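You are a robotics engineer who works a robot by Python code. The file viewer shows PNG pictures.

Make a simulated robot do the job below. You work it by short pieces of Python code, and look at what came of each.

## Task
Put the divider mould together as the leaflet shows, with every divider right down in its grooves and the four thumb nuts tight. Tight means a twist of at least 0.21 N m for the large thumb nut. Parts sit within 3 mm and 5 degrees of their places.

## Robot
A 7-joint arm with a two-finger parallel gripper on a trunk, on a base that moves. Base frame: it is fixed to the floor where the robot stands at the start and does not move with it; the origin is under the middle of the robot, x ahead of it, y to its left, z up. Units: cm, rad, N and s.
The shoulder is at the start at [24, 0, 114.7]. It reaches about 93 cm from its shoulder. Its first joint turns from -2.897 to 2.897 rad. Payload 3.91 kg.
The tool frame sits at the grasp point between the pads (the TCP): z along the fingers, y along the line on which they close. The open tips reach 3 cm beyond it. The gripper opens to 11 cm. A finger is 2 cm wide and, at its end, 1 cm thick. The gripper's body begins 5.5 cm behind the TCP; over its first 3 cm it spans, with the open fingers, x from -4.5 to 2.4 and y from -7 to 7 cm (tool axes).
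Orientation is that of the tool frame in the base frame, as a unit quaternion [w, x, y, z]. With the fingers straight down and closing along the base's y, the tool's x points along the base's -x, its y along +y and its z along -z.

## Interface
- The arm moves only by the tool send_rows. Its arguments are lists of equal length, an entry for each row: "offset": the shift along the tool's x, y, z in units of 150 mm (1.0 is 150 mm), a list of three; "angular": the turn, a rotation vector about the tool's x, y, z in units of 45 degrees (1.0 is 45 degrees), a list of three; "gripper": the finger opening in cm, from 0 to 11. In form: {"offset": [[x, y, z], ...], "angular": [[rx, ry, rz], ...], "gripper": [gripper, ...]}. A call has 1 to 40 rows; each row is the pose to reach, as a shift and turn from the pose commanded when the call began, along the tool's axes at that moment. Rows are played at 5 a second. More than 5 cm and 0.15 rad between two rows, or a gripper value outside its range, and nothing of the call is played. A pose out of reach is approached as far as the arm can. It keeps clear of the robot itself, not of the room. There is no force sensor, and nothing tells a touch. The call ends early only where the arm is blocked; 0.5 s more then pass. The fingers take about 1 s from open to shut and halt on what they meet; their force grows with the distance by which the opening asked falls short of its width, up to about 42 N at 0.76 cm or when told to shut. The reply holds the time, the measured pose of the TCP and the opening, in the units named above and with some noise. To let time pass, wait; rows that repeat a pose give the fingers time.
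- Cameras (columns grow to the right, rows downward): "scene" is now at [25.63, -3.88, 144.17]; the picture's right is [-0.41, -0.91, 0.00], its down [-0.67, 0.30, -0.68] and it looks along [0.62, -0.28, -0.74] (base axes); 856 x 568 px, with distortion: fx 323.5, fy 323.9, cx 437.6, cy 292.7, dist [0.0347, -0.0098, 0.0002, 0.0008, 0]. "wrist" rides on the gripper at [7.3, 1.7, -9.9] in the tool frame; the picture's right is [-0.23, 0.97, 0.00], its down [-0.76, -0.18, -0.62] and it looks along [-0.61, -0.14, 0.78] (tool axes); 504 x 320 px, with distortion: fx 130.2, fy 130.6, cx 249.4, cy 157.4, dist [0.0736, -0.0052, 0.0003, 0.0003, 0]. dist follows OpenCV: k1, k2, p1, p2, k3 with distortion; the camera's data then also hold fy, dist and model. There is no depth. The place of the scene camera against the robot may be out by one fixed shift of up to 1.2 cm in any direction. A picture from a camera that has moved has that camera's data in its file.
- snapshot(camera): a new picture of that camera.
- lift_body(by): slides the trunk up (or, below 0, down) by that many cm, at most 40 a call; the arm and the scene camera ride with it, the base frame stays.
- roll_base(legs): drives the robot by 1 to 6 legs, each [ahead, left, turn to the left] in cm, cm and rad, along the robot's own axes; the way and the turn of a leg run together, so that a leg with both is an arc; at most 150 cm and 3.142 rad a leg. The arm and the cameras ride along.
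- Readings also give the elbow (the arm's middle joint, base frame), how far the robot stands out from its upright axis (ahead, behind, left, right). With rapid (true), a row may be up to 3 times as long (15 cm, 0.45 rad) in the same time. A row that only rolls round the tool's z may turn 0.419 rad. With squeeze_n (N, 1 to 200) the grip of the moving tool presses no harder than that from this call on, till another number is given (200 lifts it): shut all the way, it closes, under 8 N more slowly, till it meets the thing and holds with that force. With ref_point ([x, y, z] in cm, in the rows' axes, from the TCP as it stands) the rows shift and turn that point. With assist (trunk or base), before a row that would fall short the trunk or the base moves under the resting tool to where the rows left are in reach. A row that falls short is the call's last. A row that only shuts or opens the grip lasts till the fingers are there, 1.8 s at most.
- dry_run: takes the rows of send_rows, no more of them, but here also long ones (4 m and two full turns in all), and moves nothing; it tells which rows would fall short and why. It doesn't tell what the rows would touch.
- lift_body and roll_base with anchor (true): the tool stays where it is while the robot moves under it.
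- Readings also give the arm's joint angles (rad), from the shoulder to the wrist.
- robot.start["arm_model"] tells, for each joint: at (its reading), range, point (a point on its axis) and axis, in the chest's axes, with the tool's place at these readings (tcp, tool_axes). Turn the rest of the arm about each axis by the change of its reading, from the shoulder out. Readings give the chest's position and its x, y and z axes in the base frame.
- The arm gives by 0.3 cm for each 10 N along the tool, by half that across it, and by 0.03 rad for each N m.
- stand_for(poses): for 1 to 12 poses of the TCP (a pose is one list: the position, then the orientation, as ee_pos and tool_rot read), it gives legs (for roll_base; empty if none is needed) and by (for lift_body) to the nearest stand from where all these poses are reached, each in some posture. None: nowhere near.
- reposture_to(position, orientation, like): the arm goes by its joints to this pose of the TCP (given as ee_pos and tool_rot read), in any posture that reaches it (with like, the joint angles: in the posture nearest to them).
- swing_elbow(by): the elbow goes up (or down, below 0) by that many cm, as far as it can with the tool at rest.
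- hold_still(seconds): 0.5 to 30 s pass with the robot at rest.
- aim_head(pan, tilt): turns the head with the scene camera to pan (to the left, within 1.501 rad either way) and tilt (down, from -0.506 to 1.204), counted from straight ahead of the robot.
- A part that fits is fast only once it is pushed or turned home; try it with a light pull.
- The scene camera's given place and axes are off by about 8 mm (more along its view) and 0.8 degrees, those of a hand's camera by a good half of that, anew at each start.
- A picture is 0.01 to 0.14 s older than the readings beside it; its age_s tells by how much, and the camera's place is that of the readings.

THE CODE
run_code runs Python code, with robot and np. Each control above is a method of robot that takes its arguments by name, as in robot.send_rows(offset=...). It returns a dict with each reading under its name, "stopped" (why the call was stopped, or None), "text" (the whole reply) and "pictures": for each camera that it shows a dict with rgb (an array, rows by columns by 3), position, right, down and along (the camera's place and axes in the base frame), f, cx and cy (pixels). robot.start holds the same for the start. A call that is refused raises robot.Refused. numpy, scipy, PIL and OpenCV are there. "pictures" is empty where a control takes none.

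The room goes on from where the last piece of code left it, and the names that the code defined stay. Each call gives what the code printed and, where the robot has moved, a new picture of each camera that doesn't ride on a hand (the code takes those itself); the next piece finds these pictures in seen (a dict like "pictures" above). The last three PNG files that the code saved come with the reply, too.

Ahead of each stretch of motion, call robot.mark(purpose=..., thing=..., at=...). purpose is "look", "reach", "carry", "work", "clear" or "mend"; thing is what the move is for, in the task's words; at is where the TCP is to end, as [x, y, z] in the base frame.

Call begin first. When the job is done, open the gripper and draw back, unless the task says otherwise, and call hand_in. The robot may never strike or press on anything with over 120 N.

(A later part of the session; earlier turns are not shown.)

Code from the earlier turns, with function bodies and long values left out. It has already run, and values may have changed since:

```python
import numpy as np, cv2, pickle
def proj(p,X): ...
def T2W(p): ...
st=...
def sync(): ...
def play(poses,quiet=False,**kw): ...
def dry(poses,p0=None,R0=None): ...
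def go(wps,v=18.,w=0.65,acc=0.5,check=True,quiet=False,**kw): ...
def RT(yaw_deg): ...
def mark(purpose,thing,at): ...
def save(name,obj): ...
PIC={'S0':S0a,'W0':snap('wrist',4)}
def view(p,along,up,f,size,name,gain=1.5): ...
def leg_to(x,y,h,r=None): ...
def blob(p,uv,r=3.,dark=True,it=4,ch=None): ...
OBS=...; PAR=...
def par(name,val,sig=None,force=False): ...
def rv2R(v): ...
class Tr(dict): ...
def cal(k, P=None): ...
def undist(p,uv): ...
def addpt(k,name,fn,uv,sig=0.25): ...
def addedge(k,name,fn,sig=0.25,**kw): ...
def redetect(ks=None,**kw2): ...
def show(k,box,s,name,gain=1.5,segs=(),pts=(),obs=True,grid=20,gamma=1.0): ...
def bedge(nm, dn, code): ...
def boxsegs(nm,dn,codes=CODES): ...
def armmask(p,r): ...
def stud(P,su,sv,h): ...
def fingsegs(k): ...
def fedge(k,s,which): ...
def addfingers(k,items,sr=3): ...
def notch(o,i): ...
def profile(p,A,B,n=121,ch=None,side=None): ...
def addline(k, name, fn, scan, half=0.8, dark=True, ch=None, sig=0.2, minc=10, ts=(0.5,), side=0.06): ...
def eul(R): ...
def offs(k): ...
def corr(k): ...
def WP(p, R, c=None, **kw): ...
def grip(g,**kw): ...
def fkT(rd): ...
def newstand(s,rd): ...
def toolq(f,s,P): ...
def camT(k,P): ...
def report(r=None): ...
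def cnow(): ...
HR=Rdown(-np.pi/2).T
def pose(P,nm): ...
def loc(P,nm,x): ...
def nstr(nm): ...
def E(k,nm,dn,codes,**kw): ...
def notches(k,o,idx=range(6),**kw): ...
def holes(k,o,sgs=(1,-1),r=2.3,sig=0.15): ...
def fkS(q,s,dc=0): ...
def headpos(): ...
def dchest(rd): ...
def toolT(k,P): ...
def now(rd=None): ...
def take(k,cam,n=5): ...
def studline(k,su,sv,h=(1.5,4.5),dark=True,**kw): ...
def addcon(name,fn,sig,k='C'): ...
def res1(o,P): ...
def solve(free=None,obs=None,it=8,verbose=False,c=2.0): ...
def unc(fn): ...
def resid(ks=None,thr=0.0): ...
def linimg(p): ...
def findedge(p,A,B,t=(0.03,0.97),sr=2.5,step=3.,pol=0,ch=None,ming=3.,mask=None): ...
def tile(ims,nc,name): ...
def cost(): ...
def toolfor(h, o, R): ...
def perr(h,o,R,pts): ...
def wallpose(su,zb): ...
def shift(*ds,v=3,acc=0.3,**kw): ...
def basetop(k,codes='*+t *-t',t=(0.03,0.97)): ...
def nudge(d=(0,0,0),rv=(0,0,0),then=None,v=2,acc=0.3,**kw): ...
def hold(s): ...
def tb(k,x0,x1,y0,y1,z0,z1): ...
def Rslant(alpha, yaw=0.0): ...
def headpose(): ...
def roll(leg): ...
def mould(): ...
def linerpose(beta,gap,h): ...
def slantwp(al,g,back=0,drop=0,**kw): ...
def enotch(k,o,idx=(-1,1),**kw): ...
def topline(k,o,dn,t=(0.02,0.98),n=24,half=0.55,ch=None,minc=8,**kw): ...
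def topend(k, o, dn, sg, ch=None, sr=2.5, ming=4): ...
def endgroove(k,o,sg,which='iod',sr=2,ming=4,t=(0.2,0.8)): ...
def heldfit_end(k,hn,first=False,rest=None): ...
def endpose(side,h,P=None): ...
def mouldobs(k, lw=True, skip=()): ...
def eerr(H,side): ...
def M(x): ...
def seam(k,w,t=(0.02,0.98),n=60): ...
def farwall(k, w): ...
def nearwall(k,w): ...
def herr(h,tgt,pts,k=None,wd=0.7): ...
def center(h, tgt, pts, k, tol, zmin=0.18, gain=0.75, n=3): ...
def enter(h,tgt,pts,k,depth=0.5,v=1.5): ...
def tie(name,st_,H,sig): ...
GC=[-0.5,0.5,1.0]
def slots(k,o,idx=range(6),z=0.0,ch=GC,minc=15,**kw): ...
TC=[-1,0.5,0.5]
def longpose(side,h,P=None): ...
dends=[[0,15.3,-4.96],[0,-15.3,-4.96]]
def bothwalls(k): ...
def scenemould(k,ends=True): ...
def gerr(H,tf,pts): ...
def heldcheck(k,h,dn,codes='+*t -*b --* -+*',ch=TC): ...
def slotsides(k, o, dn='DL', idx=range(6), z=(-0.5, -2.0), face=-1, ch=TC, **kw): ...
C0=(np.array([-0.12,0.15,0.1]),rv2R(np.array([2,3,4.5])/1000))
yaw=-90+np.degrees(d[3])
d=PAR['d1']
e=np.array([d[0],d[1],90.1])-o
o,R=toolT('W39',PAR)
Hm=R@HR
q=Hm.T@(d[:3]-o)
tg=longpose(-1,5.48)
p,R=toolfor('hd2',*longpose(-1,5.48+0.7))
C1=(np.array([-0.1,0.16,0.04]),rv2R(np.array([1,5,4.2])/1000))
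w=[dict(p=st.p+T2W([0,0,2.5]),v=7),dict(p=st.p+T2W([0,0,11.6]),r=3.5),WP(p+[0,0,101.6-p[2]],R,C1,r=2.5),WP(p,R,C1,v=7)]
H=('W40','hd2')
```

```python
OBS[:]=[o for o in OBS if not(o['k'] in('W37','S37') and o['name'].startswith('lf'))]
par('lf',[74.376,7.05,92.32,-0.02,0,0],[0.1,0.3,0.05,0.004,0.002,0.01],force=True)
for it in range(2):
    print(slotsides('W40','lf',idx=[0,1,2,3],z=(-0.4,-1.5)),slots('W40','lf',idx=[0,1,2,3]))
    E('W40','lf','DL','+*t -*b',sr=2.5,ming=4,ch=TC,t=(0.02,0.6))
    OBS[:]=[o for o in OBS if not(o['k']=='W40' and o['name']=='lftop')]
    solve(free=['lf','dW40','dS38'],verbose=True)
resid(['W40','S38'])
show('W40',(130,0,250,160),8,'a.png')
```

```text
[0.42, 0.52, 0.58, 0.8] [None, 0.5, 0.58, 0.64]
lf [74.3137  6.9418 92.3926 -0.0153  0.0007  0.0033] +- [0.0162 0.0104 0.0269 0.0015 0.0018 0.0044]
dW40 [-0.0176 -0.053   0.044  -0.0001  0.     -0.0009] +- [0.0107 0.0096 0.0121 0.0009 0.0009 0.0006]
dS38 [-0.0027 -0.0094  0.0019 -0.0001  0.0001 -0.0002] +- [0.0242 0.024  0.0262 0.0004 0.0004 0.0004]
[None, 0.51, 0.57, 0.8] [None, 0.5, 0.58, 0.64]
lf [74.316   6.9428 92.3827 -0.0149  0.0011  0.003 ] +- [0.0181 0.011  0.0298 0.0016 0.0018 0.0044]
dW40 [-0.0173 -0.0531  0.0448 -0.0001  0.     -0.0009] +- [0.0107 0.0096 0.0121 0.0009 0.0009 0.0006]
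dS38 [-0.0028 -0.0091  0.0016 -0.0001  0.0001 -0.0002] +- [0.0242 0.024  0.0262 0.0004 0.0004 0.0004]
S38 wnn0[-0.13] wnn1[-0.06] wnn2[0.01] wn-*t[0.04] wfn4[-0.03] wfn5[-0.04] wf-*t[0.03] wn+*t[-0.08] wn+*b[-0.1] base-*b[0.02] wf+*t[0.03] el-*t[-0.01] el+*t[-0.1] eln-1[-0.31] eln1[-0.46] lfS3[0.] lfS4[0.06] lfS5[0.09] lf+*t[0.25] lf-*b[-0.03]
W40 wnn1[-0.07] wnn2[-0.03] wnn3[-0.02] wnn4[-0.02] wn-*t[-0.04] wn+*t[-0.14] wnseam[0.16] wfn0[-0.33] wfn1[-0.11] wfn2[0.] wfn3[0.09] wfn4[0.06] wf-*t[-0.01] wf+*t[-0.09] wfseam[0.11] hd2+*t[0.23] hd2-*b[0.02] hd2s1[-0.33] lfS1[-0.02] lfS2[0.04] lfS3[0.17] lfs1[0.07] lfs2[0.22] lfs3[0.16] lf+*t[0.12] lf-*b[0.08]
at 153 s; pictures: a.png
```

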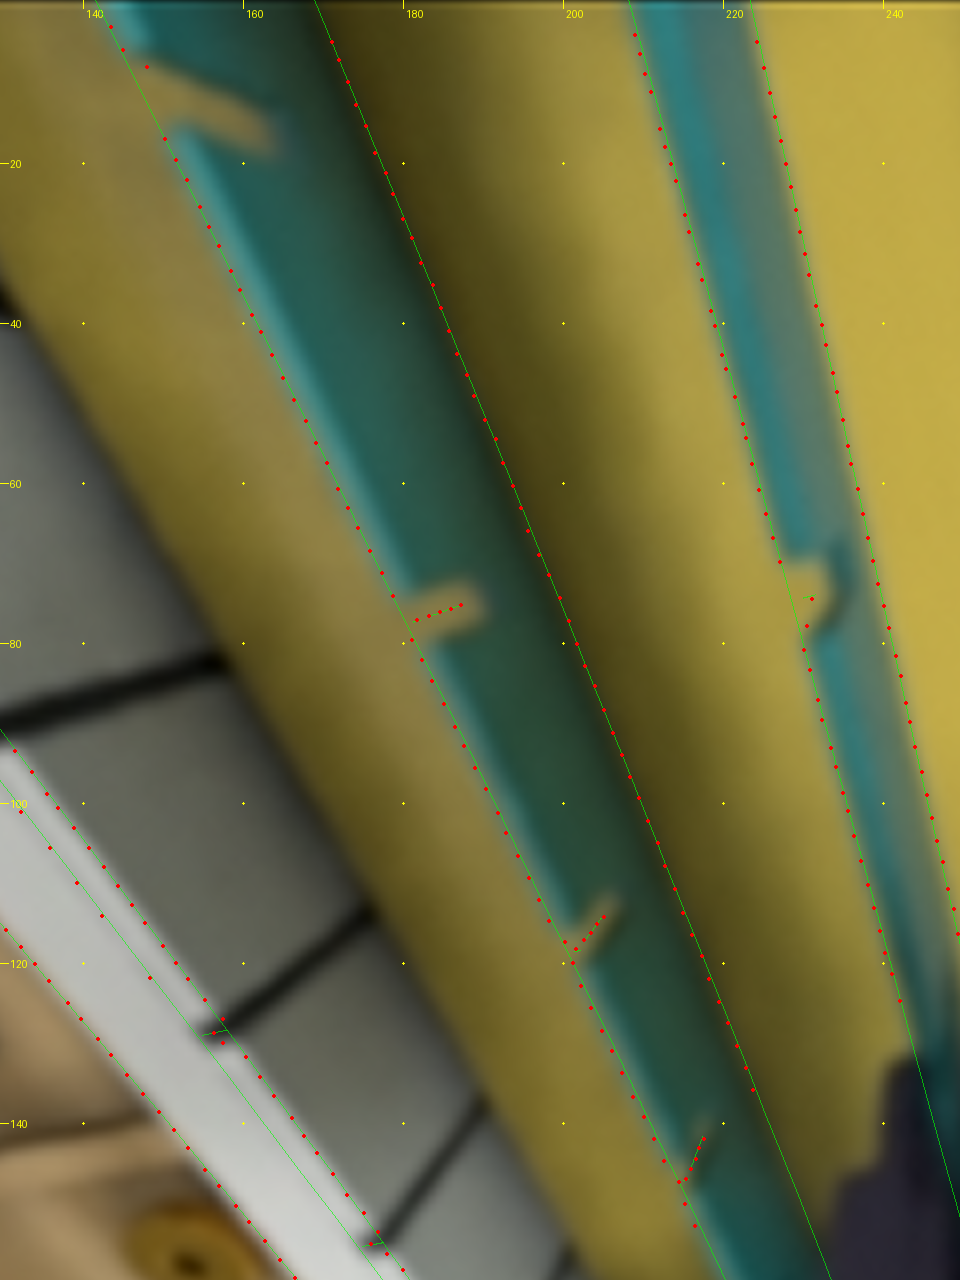

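```python
tg=longpose(-1,5.48)
ok=center('hd2',tg,dends,'W40',(0.04,0.07));print(ok)
if ok:
    f,e=enter('hd2',tg,dends,'W40')
    take('S41','scene');heldcheck('S41','hd2','DL')
    show('S41',(200,255,425,320),7,'a.png',obs=False)
```

```text
err [[-0.033, 0.121, 0.653], [-0.075, 0.122, 0.752]]
   err [[0.07, -0.116, 0.313], [0.074, -0.116, 0.435]]
   err [[-0.048, -0.116, 0.314], [-0.074, -0.115, 0.422]]
   err [[0.041, 0.004, 0.313], [-0.047, 0.007, 0.434]]
True
t 156.4 tool [68.712  7.6   96.369] yaw -90.99 [17.4 -3.7] | act-cmd [-0.143  0.243  0.324] [22.7 -2.4  3.3] dq [-2.6 11.7 -1.7  8.6  9.   5.3 -8.4] | gap 0.24 q [-1.524, 1.564, 1.477, 2.049, 1.55, 1.663, 1.063] cz 113.42 
   in [[0.025, 0.213, -0.158], [-0.003, 0.22, -0.742]] give 0.115
tmp+*t 17 0.15; tmp-*b 35 -0.14; tmp--* 5 -0.01; tmp-+* 7 0.03; 
change in grip [0.001 0.006 0.031] [-0.6  7.2  3. ]
at 156 s; pictures: scene, a.png
```

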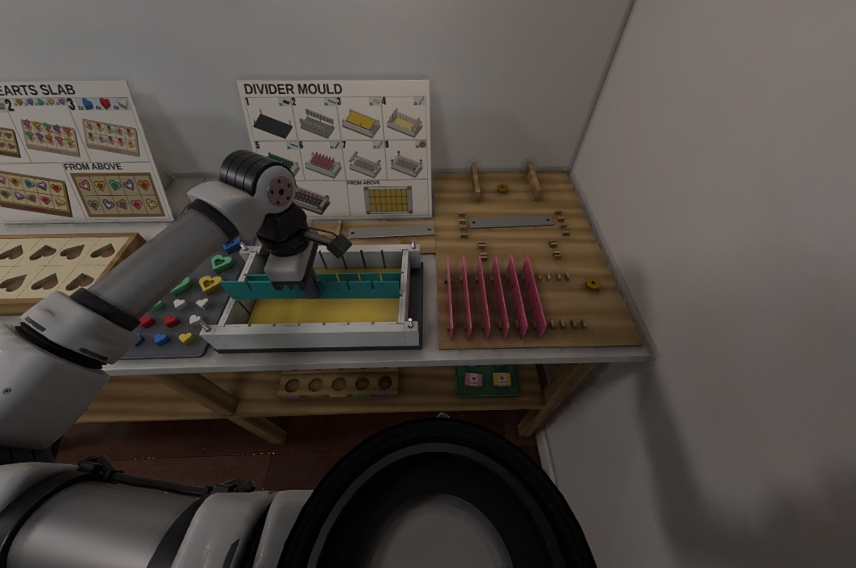

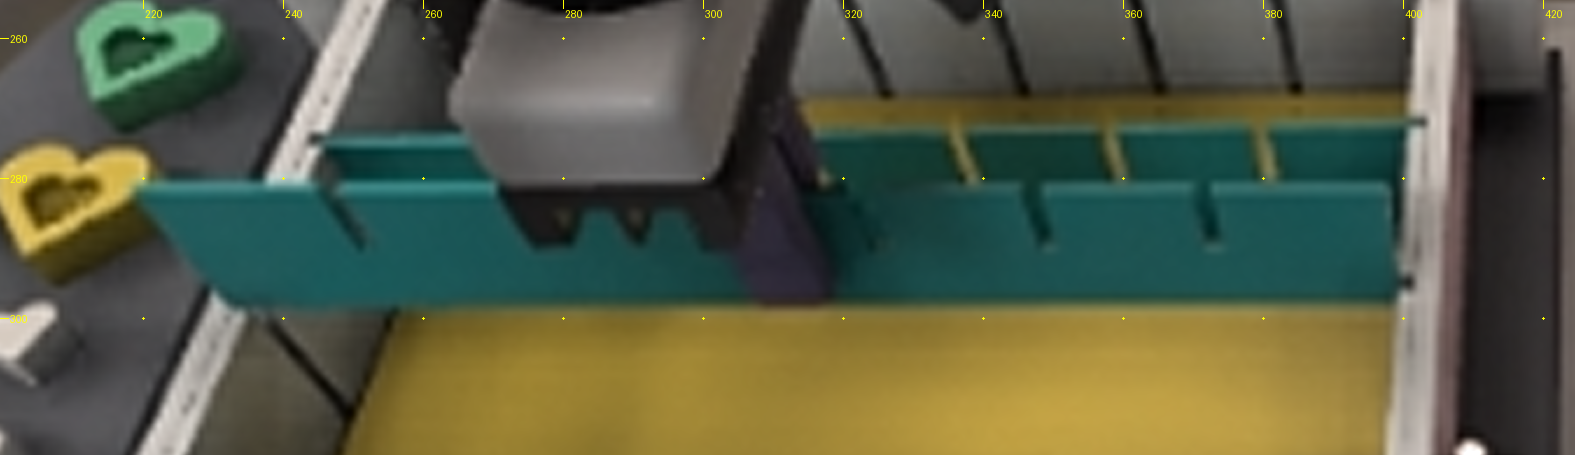

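```python
shift([-0.02,-0.2,0.05],v=0.8)
print(herr('hd2',tg,dends,'W40'))
```

```text
t 157.2 tool [68.621  7.413 96.426] yaw -91.12 [14.3 -3.8] | act-cmd [-0.214  0.256  0.332] [19.6 -2.5  1. ] dq [-5.3 10.5 -2.7  9.5  6.8  5.  -4.5] | gap 0.21 q [-1.525, 1.564, 1.475, 2.054, 1.546, 1.663, 1.061] cz 113.42 
[[-0.031  0.013 -0.147]
 [-0.13   0.019 -0.637]]
at 157 s; pictures: scene
```

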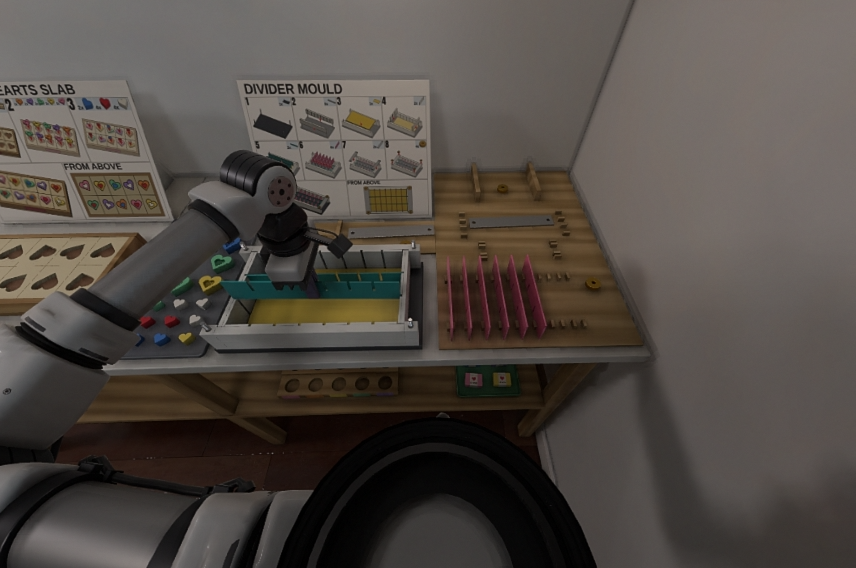

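```python
take('S42','scene',8);take('W42','wrist')
for k in sorted({o['k'] for o in OBS if o['k'][0] in 'SW'},key=lambda k:(int(k[1:]) if k[1:].isdigit() else 0)):
    r=[(o['name'],round(float(np.median(res1(o,PAR))),2)) for o in OBS if o['k']==k and o['name'][:3] in('eln','ern')]
    if r: print(k,r)
p=cal('S38');X=loc(PAR,'el',[-0.35,2.836,0]);print(X,proj(p,X),proj(p,X+[0.1,0,0]))
o=[o for o in OBS if o['k']=='S38' and o['name']=='eln1'][0];print(o['uv'])
ims=[]
for k in ('S38','S40','S42'):
    ims.append(show(k,(222,268,258,308),14,None,obs=False,pts=[loc(PAR,'el',[-0.35,s*2.836,0]) for s in(1,-1)],grid=10))
for k in ('S37','S40','S42'):
    ims.append(show(k,(384,266,420,306),14,None,obs=False,pts=[loc(PAR,'er',[-0.35,s*2.836,0]) for s in(1,-1)],grid=10))
tile(ims,3,'a.png')
```

```text
S24 [('ern-1', -0.08), ('ern1', -0.21)]
S29 [('ern-1', 0.02), ('ern1', -0.05)]
S31 [('eln-1', -0.01), ('eln1', 0.04)]
S33 [('ern1', 0.09), ('eln1', 0.04), ('ern-1', -0.1)]
S35 [('eln1', -0.58), ('ern-1', 0.05), ('ern1', 0.19)]
S37 [('eln1', -0.43), ('ern-1', -0.07), ('ern1', 0.08)]
S38 [('eln-1', -0.31), ('eln1', -0.46)]
S40 [('ern-1', -0.02), ('ern1', 0.02)]
[69.024 22.501 92.466] [236.355 299.902] [236.534 299.465]
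[[236.492 300.364]]
at 157 s; pictures: a.png
```

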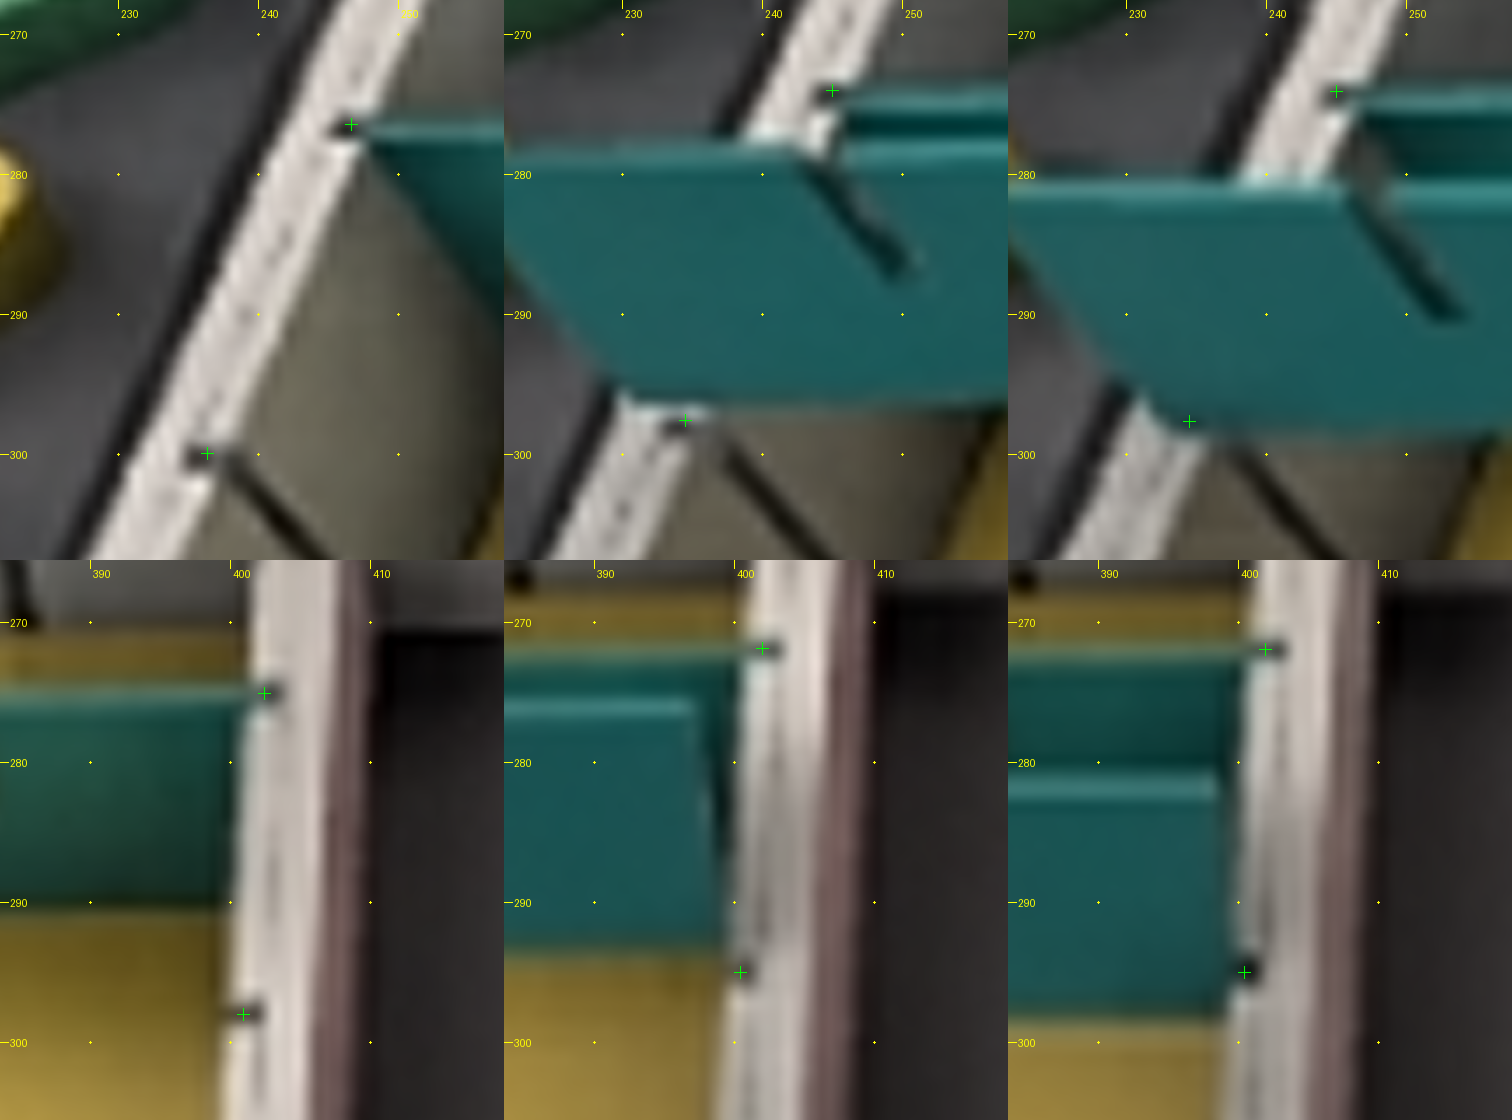

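```python
nudge([-0.04,0,0],[0,0,6],v=0.5)
print(herr('hd2',tg,dends,'W40'))
```

```text
t 157.9 tool [68.686  7.437 96.404] yaw -90.73 [17.1  2.1] | act-cmd [-0.109  0.28   0.309] [22.4  3.4  1.9] dq [ 0.7 12.8 -0.4  3.3  5.7  8.8 -5.3] | gap 0.21 q [-1.52, 1.566, 1.477, 2.049, 1.545, 1.667, 1.054] cz 113.42 
[[-0.095  0.051 -0.129]
 [ 0.015  0.054 -0.701]]
at 158 s; pictures: scene
```

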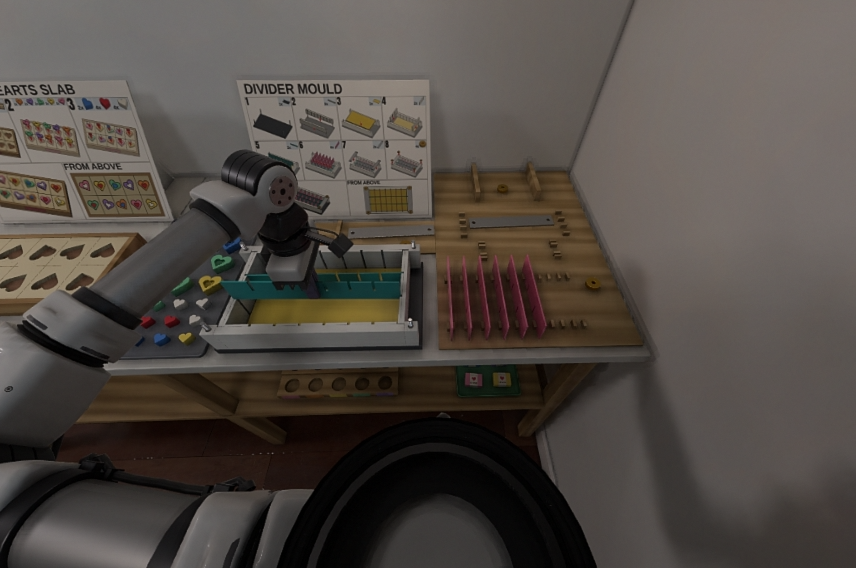

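```python
take('S43','scene',12);take('W43','wrist')
for k in('S42','S43'):
    scenemould(k);solve(free=['d'+k]);resid([k])
heldcheck('S43','hd2','DL')
bothwalls('W43');solve(free=['dW43']);print(PAR['dW43'],herr('hd2',tg,dends,'W43',wd=1))
ims=[]
for k in ('S40','S42','S43'):
    ims.append(show(k,(222,268,258,318),14,None,obs=False,segs=boxsegs((k,'hd2'),'DL',['-*b','-+*','+*t']),pts=[loc(PAR,'el',[-0.35,s*2.836,0]) for s in(1,-1)],grid=10))
tile(ims,3,'a.png')
ims=[]
for k in ('S40','S42','S43'):
    ims.append(show(k,(222,268,258,318),14,None,obs=False,grid=10))
tile(ims,3,'b.png')
```

```text
S42 wnn0[0.08] wnn1[0.29] wnn2[0.23] wnn3[0.05] wnn4[0.15] wnn5[0.07] wn-*t[0.15] wfn0[-0.1] wf-*t[0.09] wn+*t[0.07] wn+*b[-0.19] base-*b[0.05] wf+*t[0.07] el-*t[-0.32] el+*t[-0.31] eln-1[-0.28] eln1[-0.14] er-*t[0.1] er+*t[-0.05] ern-1[-0.19] ern1[0.01]
S43 wnn0[0.11] wnn1[0.25] wnn2[0.25] wnn3[0.14] wnn4[0.18] wnn5[0.09] wn-*t[0.15] wfn0[-0.08] wf-*t[0.19] wn+*t[0.06] wn+*b[-0.2] base-*b[0.07] wf+*t[0.09] el-*t[-0.44] el+*t[-0.42] eln-1[-0.19] eln1[-0.09] er-*t[0.06] er+*t[-0.04] ern-1[0.11] ern1[0.02]
tmp+*t 17 0.09; tmp-*b 35 -0.11; tmp--* 5 -0.08; tmp-+* 7 0.05; 
change in grip [ 0.002 -0.101 -0.022] [-1.2 16.4  2.4]
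[-0.006 -0.031 -0.023  0.     0.    -0.001] [[-0.078  0.058 -0.181]
 [ 0.008  0.061 -0.759]]
at 158 s; pictures: a.png, b.png
```

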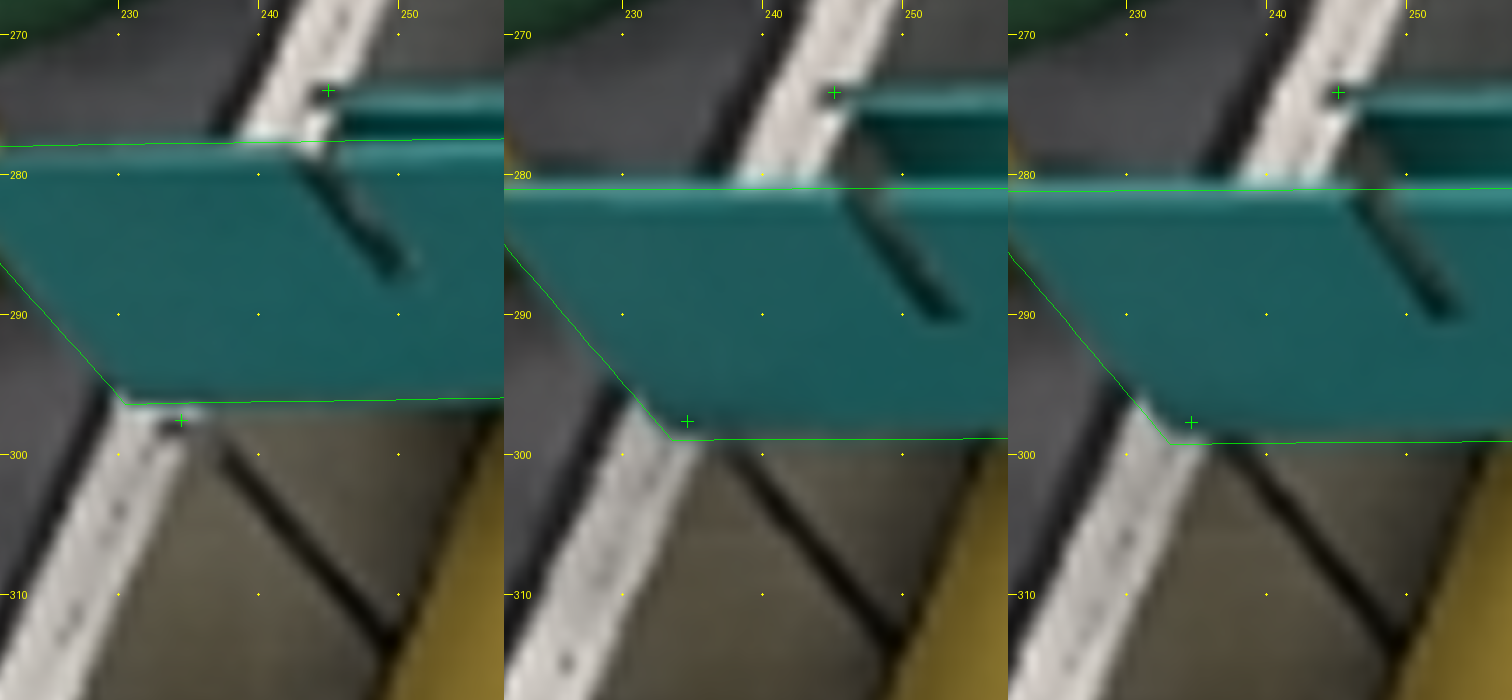

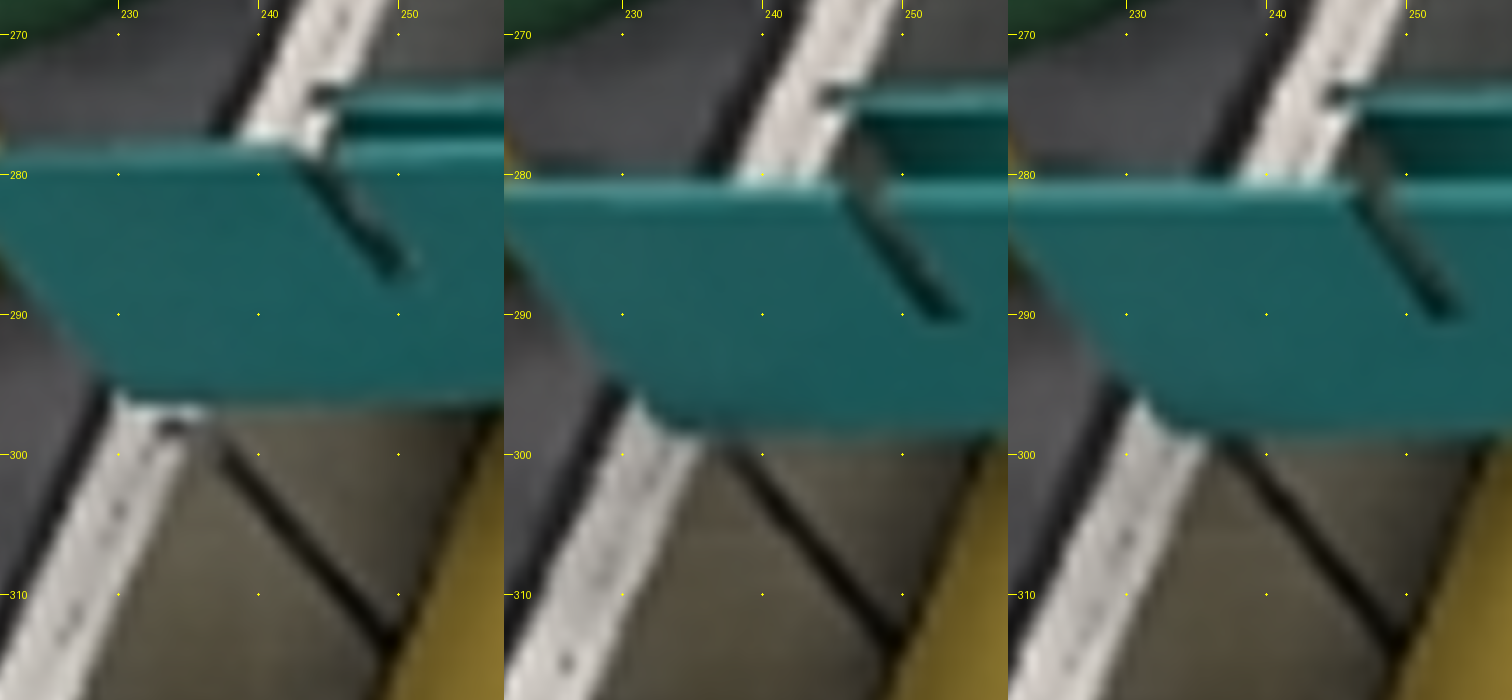

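```python
shift([0.0,-0.2,0.08],v=0.8)
print(herr('hd2',tg,dends,'W40'))
take('S44','scene',10);scenemould('S44');solve(free=['dS44']);resid(['S44']);heldcheck('S44','hd2','DL')
tile([show('S44',(222,268,258,318),14,None,obs=False,grid=10),show('S44',(384,266,420,316),14,None,obs=False,grid=10)],2,'a.png')
```

```text
t 159.2 tool [68.669  7.156 96.339] yaw -90.67 [0.5 4.3] | act-cmd [-0.126  0.2    0.165] [5.9 5.6 2.9] dq [-1.3  5.3 -1.2 -1.4 -2.9  6.4 -0.4] | gap 0.21 q [-1.52, 1.56, 1.475, 2.049, 1.534, 1.665, 1.052] cz 113.41 
[[-0.137 -0.299 -0.444]
 [ 0.004 -0.302 -0.509]]
S44 wnn0[-0.01] wnn1[0.09] wnn2[-0.01] wnn3[-0.25] wnn4[-0.19] wnn5[-0.21] wn-*t[0.18] wfn0[-0.09] wf-*t[0.12] wn+*t[0.06] wn+*b[-0.2] base-*b[0.11] wf+*t[0.15] el-*t[0.18] el+*t[0.03] eln-1[-0.38] eln1[-0.25] er-*t[0.11] er+*t[-0.01] ern1[0.23]
tmp+*t 18 0.13; tmp-*b 34 -0.14; tmp--* 5 0.02; tmp-+* 7 0.02; 
change in grip [-0.002 -0.03  -0.062] [-0.1 15.7  2.3]
at 159 s; pictures: scene, a.png
```

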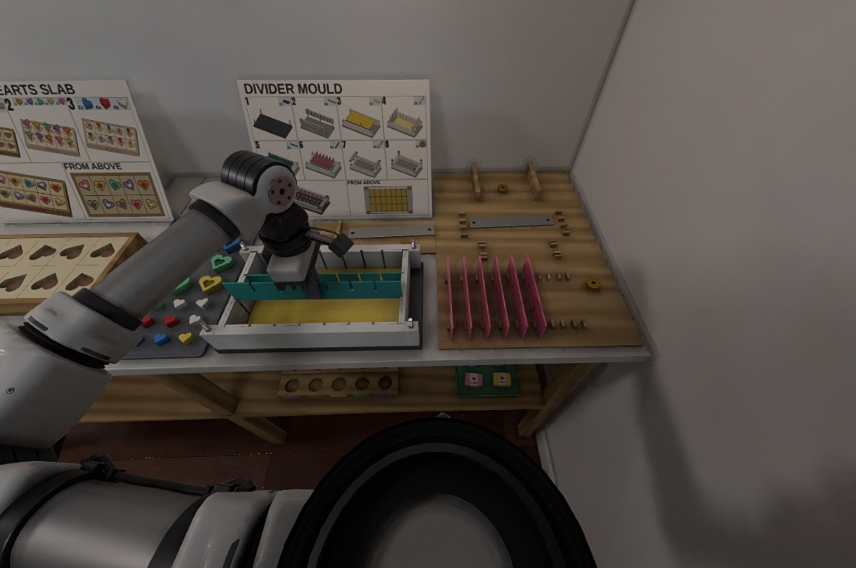

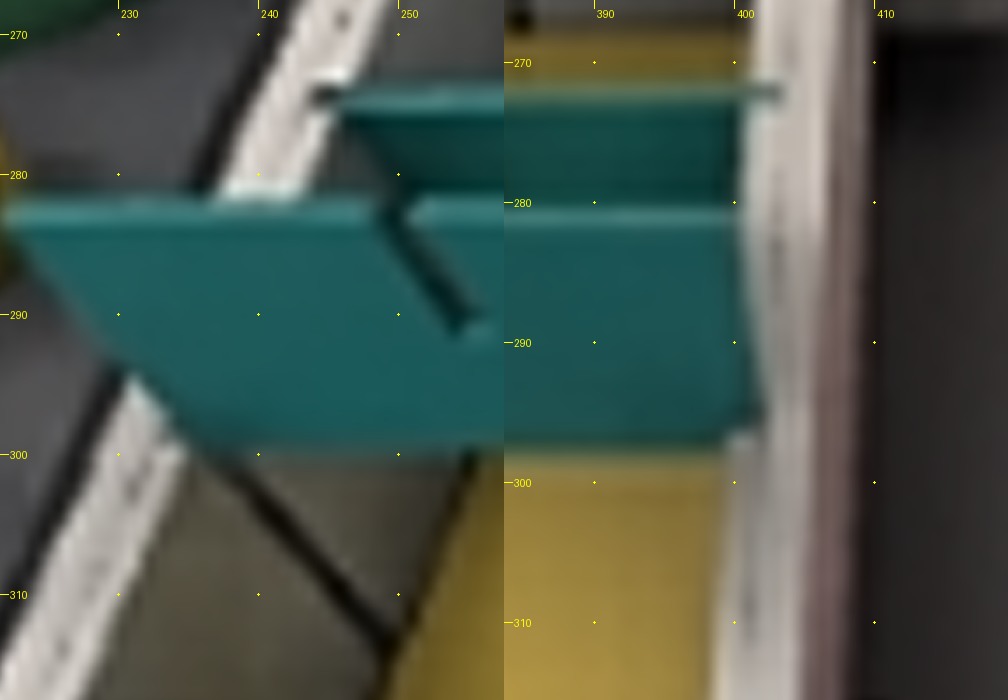

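```python
q=PAR['tmp'].copy()
par('hd3',[PAR['hd2'][0],PAR['hd2'][1]-0.01,PAR['hd2'][2]-0.02,PAR['hd2'][3],PAR['hd2'][4]+0.0157,PAR['hd2'][5]],[0.02,0.1,0.05,0.002,0.003,0.002],force=True)
e=herr('hd3',tg,dends,'W43');print(e)
tgb=longpose(-1,0.39+0.12)
e=herr('hd3',tgb,dends,'W43');m=e.mean(0);tilt=(e[0,2]-e[1,2])/30.6;print(m,tilt)
tilt=tilt-0.003
Rn=rv2R(T2W([-tilt,0,0]))@st.R
dv=-m[1]+tilt*4.4-0.06
go([dict(p=st.p+T2W([0,0.0,-0.8]),v=2.5),dict(p=st.p+T2W([0.0,dv,-m[2]]),R=Rn,v=4)],acc=0.35,check=False)
print(herr('hd3',tgb,dends,'W43'))
take('S45','scene',8);take('W45','wrist')
show('S45',(190,220,440,370),6,'b.png',obs=False)
show('W45',(60,0,440,220),4,'a.png',obs=False)
```

```text
[[-0.122 -0.218 -0.268]
 [ 0.006 -0.215 -0.819]]
[-0.058 -0.217  4.427] 0.01798044048199587
t 161.1 tool [68.67   7.3   91.826] yaw -90.61 [-14.7   1.6] | act-cmd [-0.125  0.121  0.078] [5.6 3.  3.9] dq [-1.7  3.6  0.1  2.   0.3  3.7 -4.2] | gap 0.21 q [-1.532, 1.503, 1.562, 2.046, 1.613, 1.604, 1.068] cz 113.42 
[[-0.127 -0.139 -0.041]
 [ 0.037 -0.141 -0.126]]
at 161 s; pictures: scene, b.png, a.png
```

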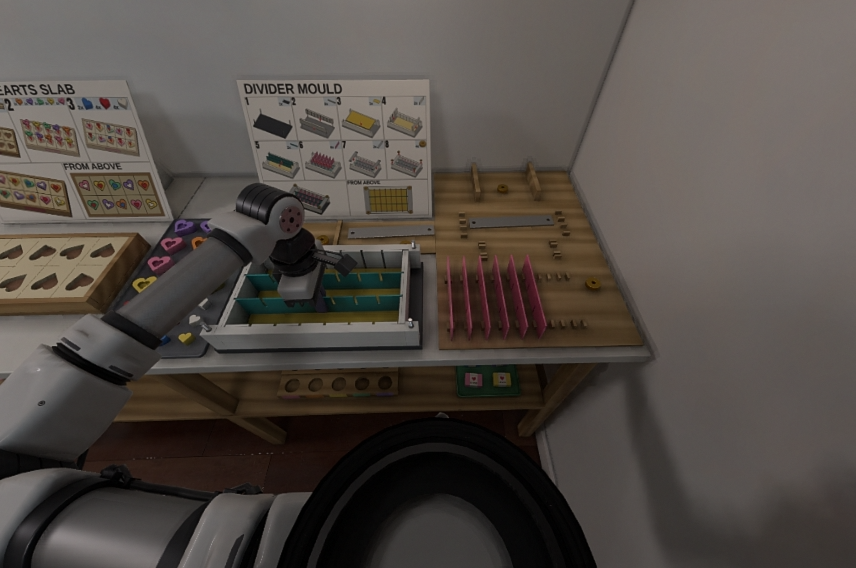

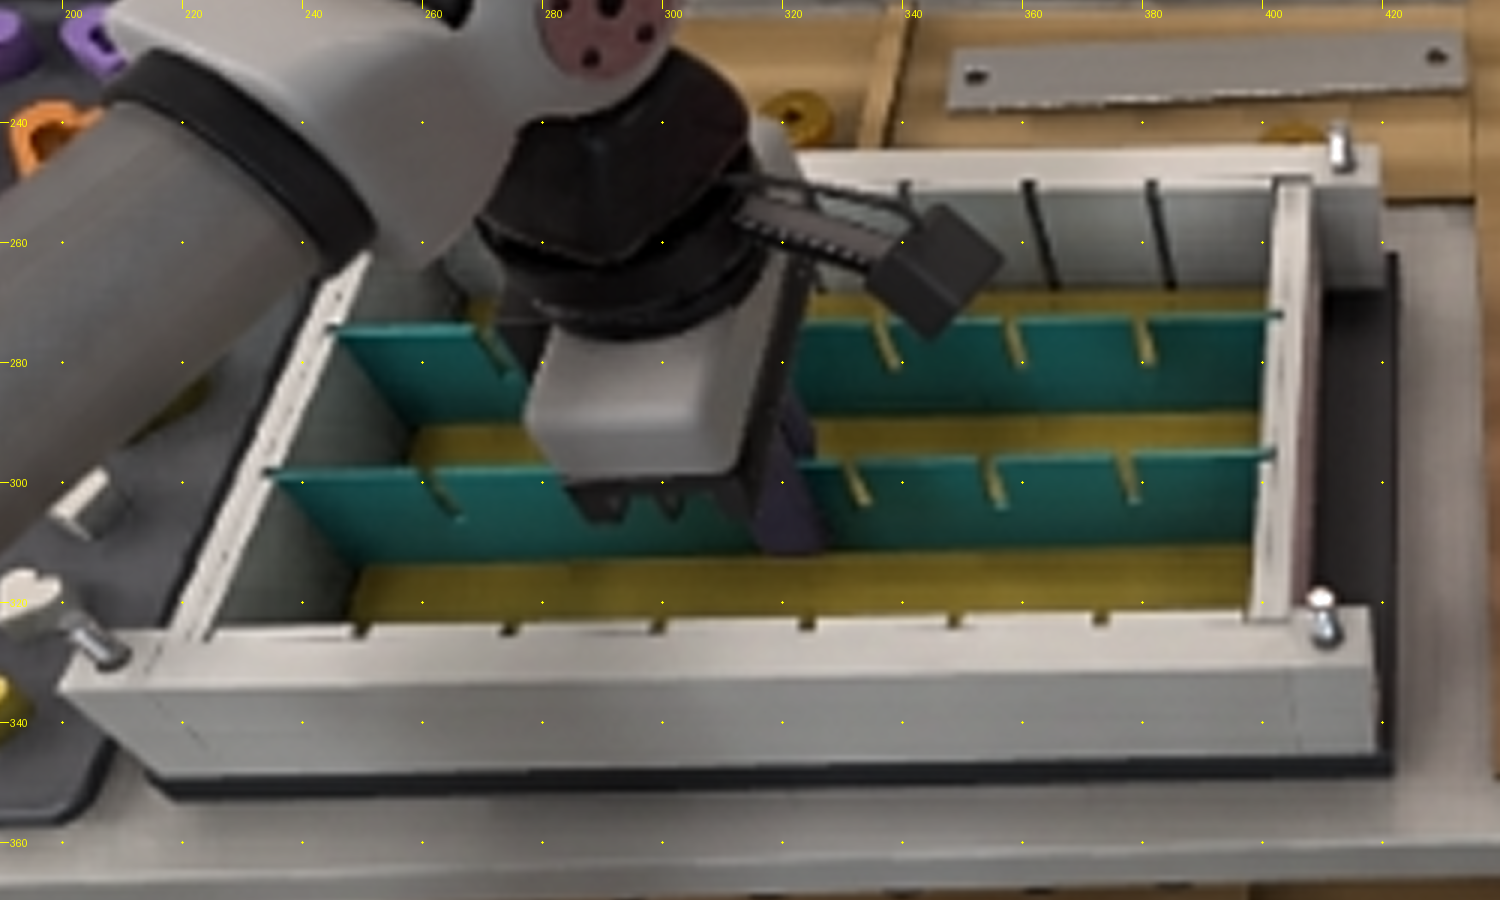

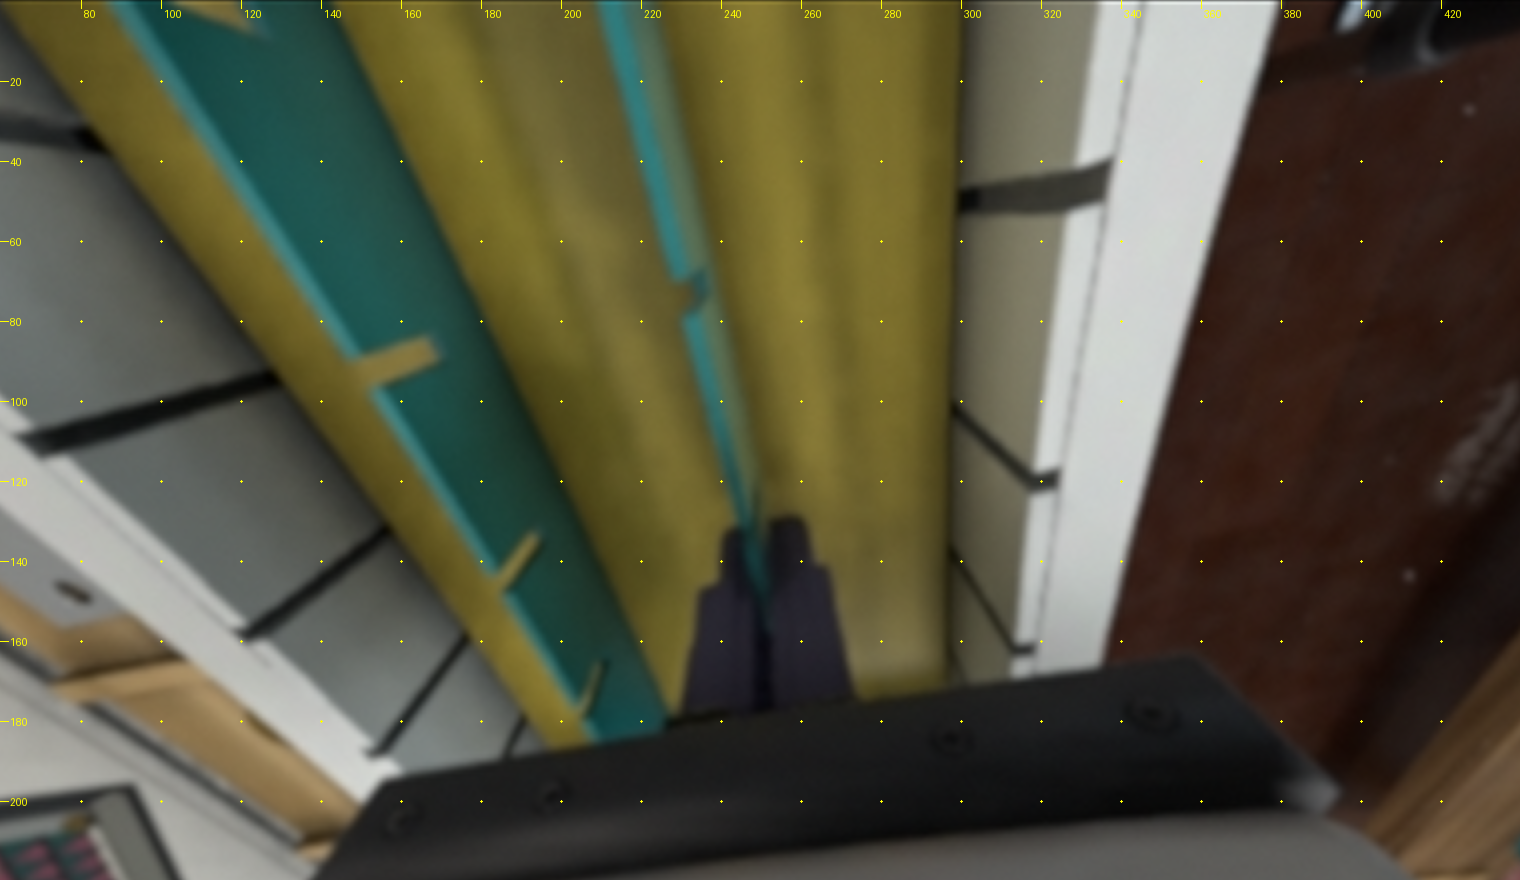

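```python
ARCH=list(OBS);PAR_A={k:v.copy() for k,v in PAR.items()}
def deps(o):
    if 'dep' not in o: T=Tr(PAR); res1(o,T); o['dep']=T.used
    return o['dep']
def epoch(**sig):
    OBS[:]=[o for o in OBS if not(deps(o)&set(sig))]
    for n,s_ in sig.items(): par(n,PAR[n].copy(),s_,force=True)
OBS[:]=[]
SW=[0.08,0.12,0.01,0.003];SL=[0.12,0.15,0.04,0.005,0.002,0.01]
epoch(wn=SW,wf=SW,el=[0.15,0.08,0.01,0.005],er=[0.15,0.08,0.01,0.005],lf=SL,base=[0.05,0.05,0.002,0.002])
o,R=pose(PAR,('W45','hd3'));par('ln',np.r_[o,np.arctan2(R[1,0],R[0,0]),0,0],[0.1,0.2,0.05,0.005,0.005,0.01],force=True)
def grooves(k,w,idx=range(6),z=(-0.6,-4.4),**kw):
    out=[]
    for i in idx:
        fn=lambda P,i=i:loc(P,w,[[-1.0,(i-2.5)*P['pitch'][0],z[0]],[-1.0,(i-2.5)*P['pitch'][0],z[1]]])
        out.append(addline(k,w+'G%d'%i,fn,pose(PAR,w)[1][:,1],minc=15,side=0.15,ts=np.linspace(0,1,5),**kw))
    return out
for it in range(2):
    k='W45';r=bothwalls(k)
    r2=slotsides(k,'lf',idx=[1,2,3],z=(-0.4,-1.8));E(k,'lf','DL','+*t -*b',sr=2.5,ming=4,ch=TC,t=(0.02,0.6))
    r3=slots(k,'ln',idx=[1]);E(k,'ln','DL','+*t',sr=2.5,ming=4,ch=TC,t=(0.02,0.5))
    k='S45';PIC[k]['mask'][:, 335:]=0;PIC[k]['mask'][225:280,335:360]=1
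    scenemould(k);r4=slotsides(k,'lf',idx=[0,1]),slotsides(k,'ln',idx=[0,1,2,5]);E(k,'lf','DL','+*t',sr=2,ming=4,ch=TC);E(k,'ln','DL','+*t',sr=2,ming=4,ch=TC)
    solve(free=['wn','wf','el','er','lf','ln','base','dW45','dS45'],verbose=it==1)
print(r,r2,r3,r4);resid()
for n in('wn','wf','el','er','lf','base'): print(n,(PAR[n]-PAR_A[n]).round(4))
def align():
    A=loc(PAR,'wf',[-0.75,0,0]);B=loc(PAR,'wn',[-0.75,0,0]);out=[]
    for n in('lf','ln'):
        c=loc(PAR,n,[0,0,0]);f=(c[0]-B[0])/(A[0]-B[0]);out.append(c[1]-(B[1]+f*(A[1]-B[1])))
    return np.round(out,3)
print('align',align())
show('S45',(190,220,440,370),6,'b.png');show('W45',(60,0,440,220),4,'a.png')
```

```text
wn [62.0135  7.2884 92.4683  3.1212] +- [0.0269 0.0283 0.0096 0.0013]
wf [81.2075  6.9069 92.4648 -0.0224] +- [0.0386 0.0308 0.0098 0.0021]
el [71.8656 22.758  92.4657  1.5485] +- [0.1499 0.044  0.01   0.0046]
er [71.1529 -8.5686 92.4685 -1.5929] +- [0.0456 0.0319 0.01   0.0035]
lf [74.3237  6.9806 92.3942 -0.0148  0.0016  0.001 ] +- [0.0315 0.0286 0.0302 0.0024 0.0019 0.004 ]
ln [68.6507  7.0764 92.4106 -0.0145 -0.0009  0.0031] +- [0.0337 0.0285 0.0411 0.0029 0.004  0.0098]
base [71.5808  7.0791 86.983  -0.0209] +- [0.0321 0.05   0.002  0.0017]
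dW45 [-0.0095  0.0058  0.012  -0.0008  0.0003  0.0001] +- [0.0266 0.0274 0.0173 0.0009 0.0009 0.0008]
dS45 [0.0013 0.007  0.0005 0.0001 0.0001 0.0001] +- [0.0257 0.0255 0.0264 0.0004 0.0004 0.0004]
[[None, None, None, 0.42, 0.44, None], [None, 0.42, 0.39, None, None, None]] [0.48, 0.49, 0.7] [0.44] ([0.67, None], [0.64, 0.64, None, None])
W45 wnn3[0.05] wnn4[-0.01] wn-*t[0.04] wn+*t[-0.08] wnseam[0.05] wfn1[0.02] wfn2[-0.07] wf-*t[-0.05] wf+*t[-0.02] wfseam[0.1] lfS1[0.01] lfS2[-0.08] lfS3[0.13] lf+*t[-0.01] lf-*b[0.04] lns1[0.11] ln+*t[-0.01]
S45 wnn0[-0.03] wnn1[-0.02] wnn2[0.07] wnn3[-0.03] wnn4[-0.04] wnn5[-0.05] wn-*t[0.19] wfn0[0.06] wf-*t[0.02] wn+*t[0.09] wn+*b[-0.17] base-*b[0.] wf+*t[-0.01] el-*t[0.04] el+*t[-0.11] er-*t[0.08] er+*t[-0.04] ern-1[0.18] ern1[-0.16] lfS0[-0.07] lnS0[0.04] lnS1[0.08] lf+*t[0.08] ln+*t[0.06]
wn [-0.009 -0.081 -0.003  0.   ]
wf [ 0.034  0.03   0.001 -0.002]
el [-0.002 -0.027 -0.     0.001]
er [-0.062 -0.027 -0.     0.003]
lf [ 0.008  0.038  0.011  0.     0.001 -0.002]
base [ 0.006 -0.     0.    -0.   ]
align [-0.064 -0.08 ]
at 161 s; pictures: b.png, a.png
```

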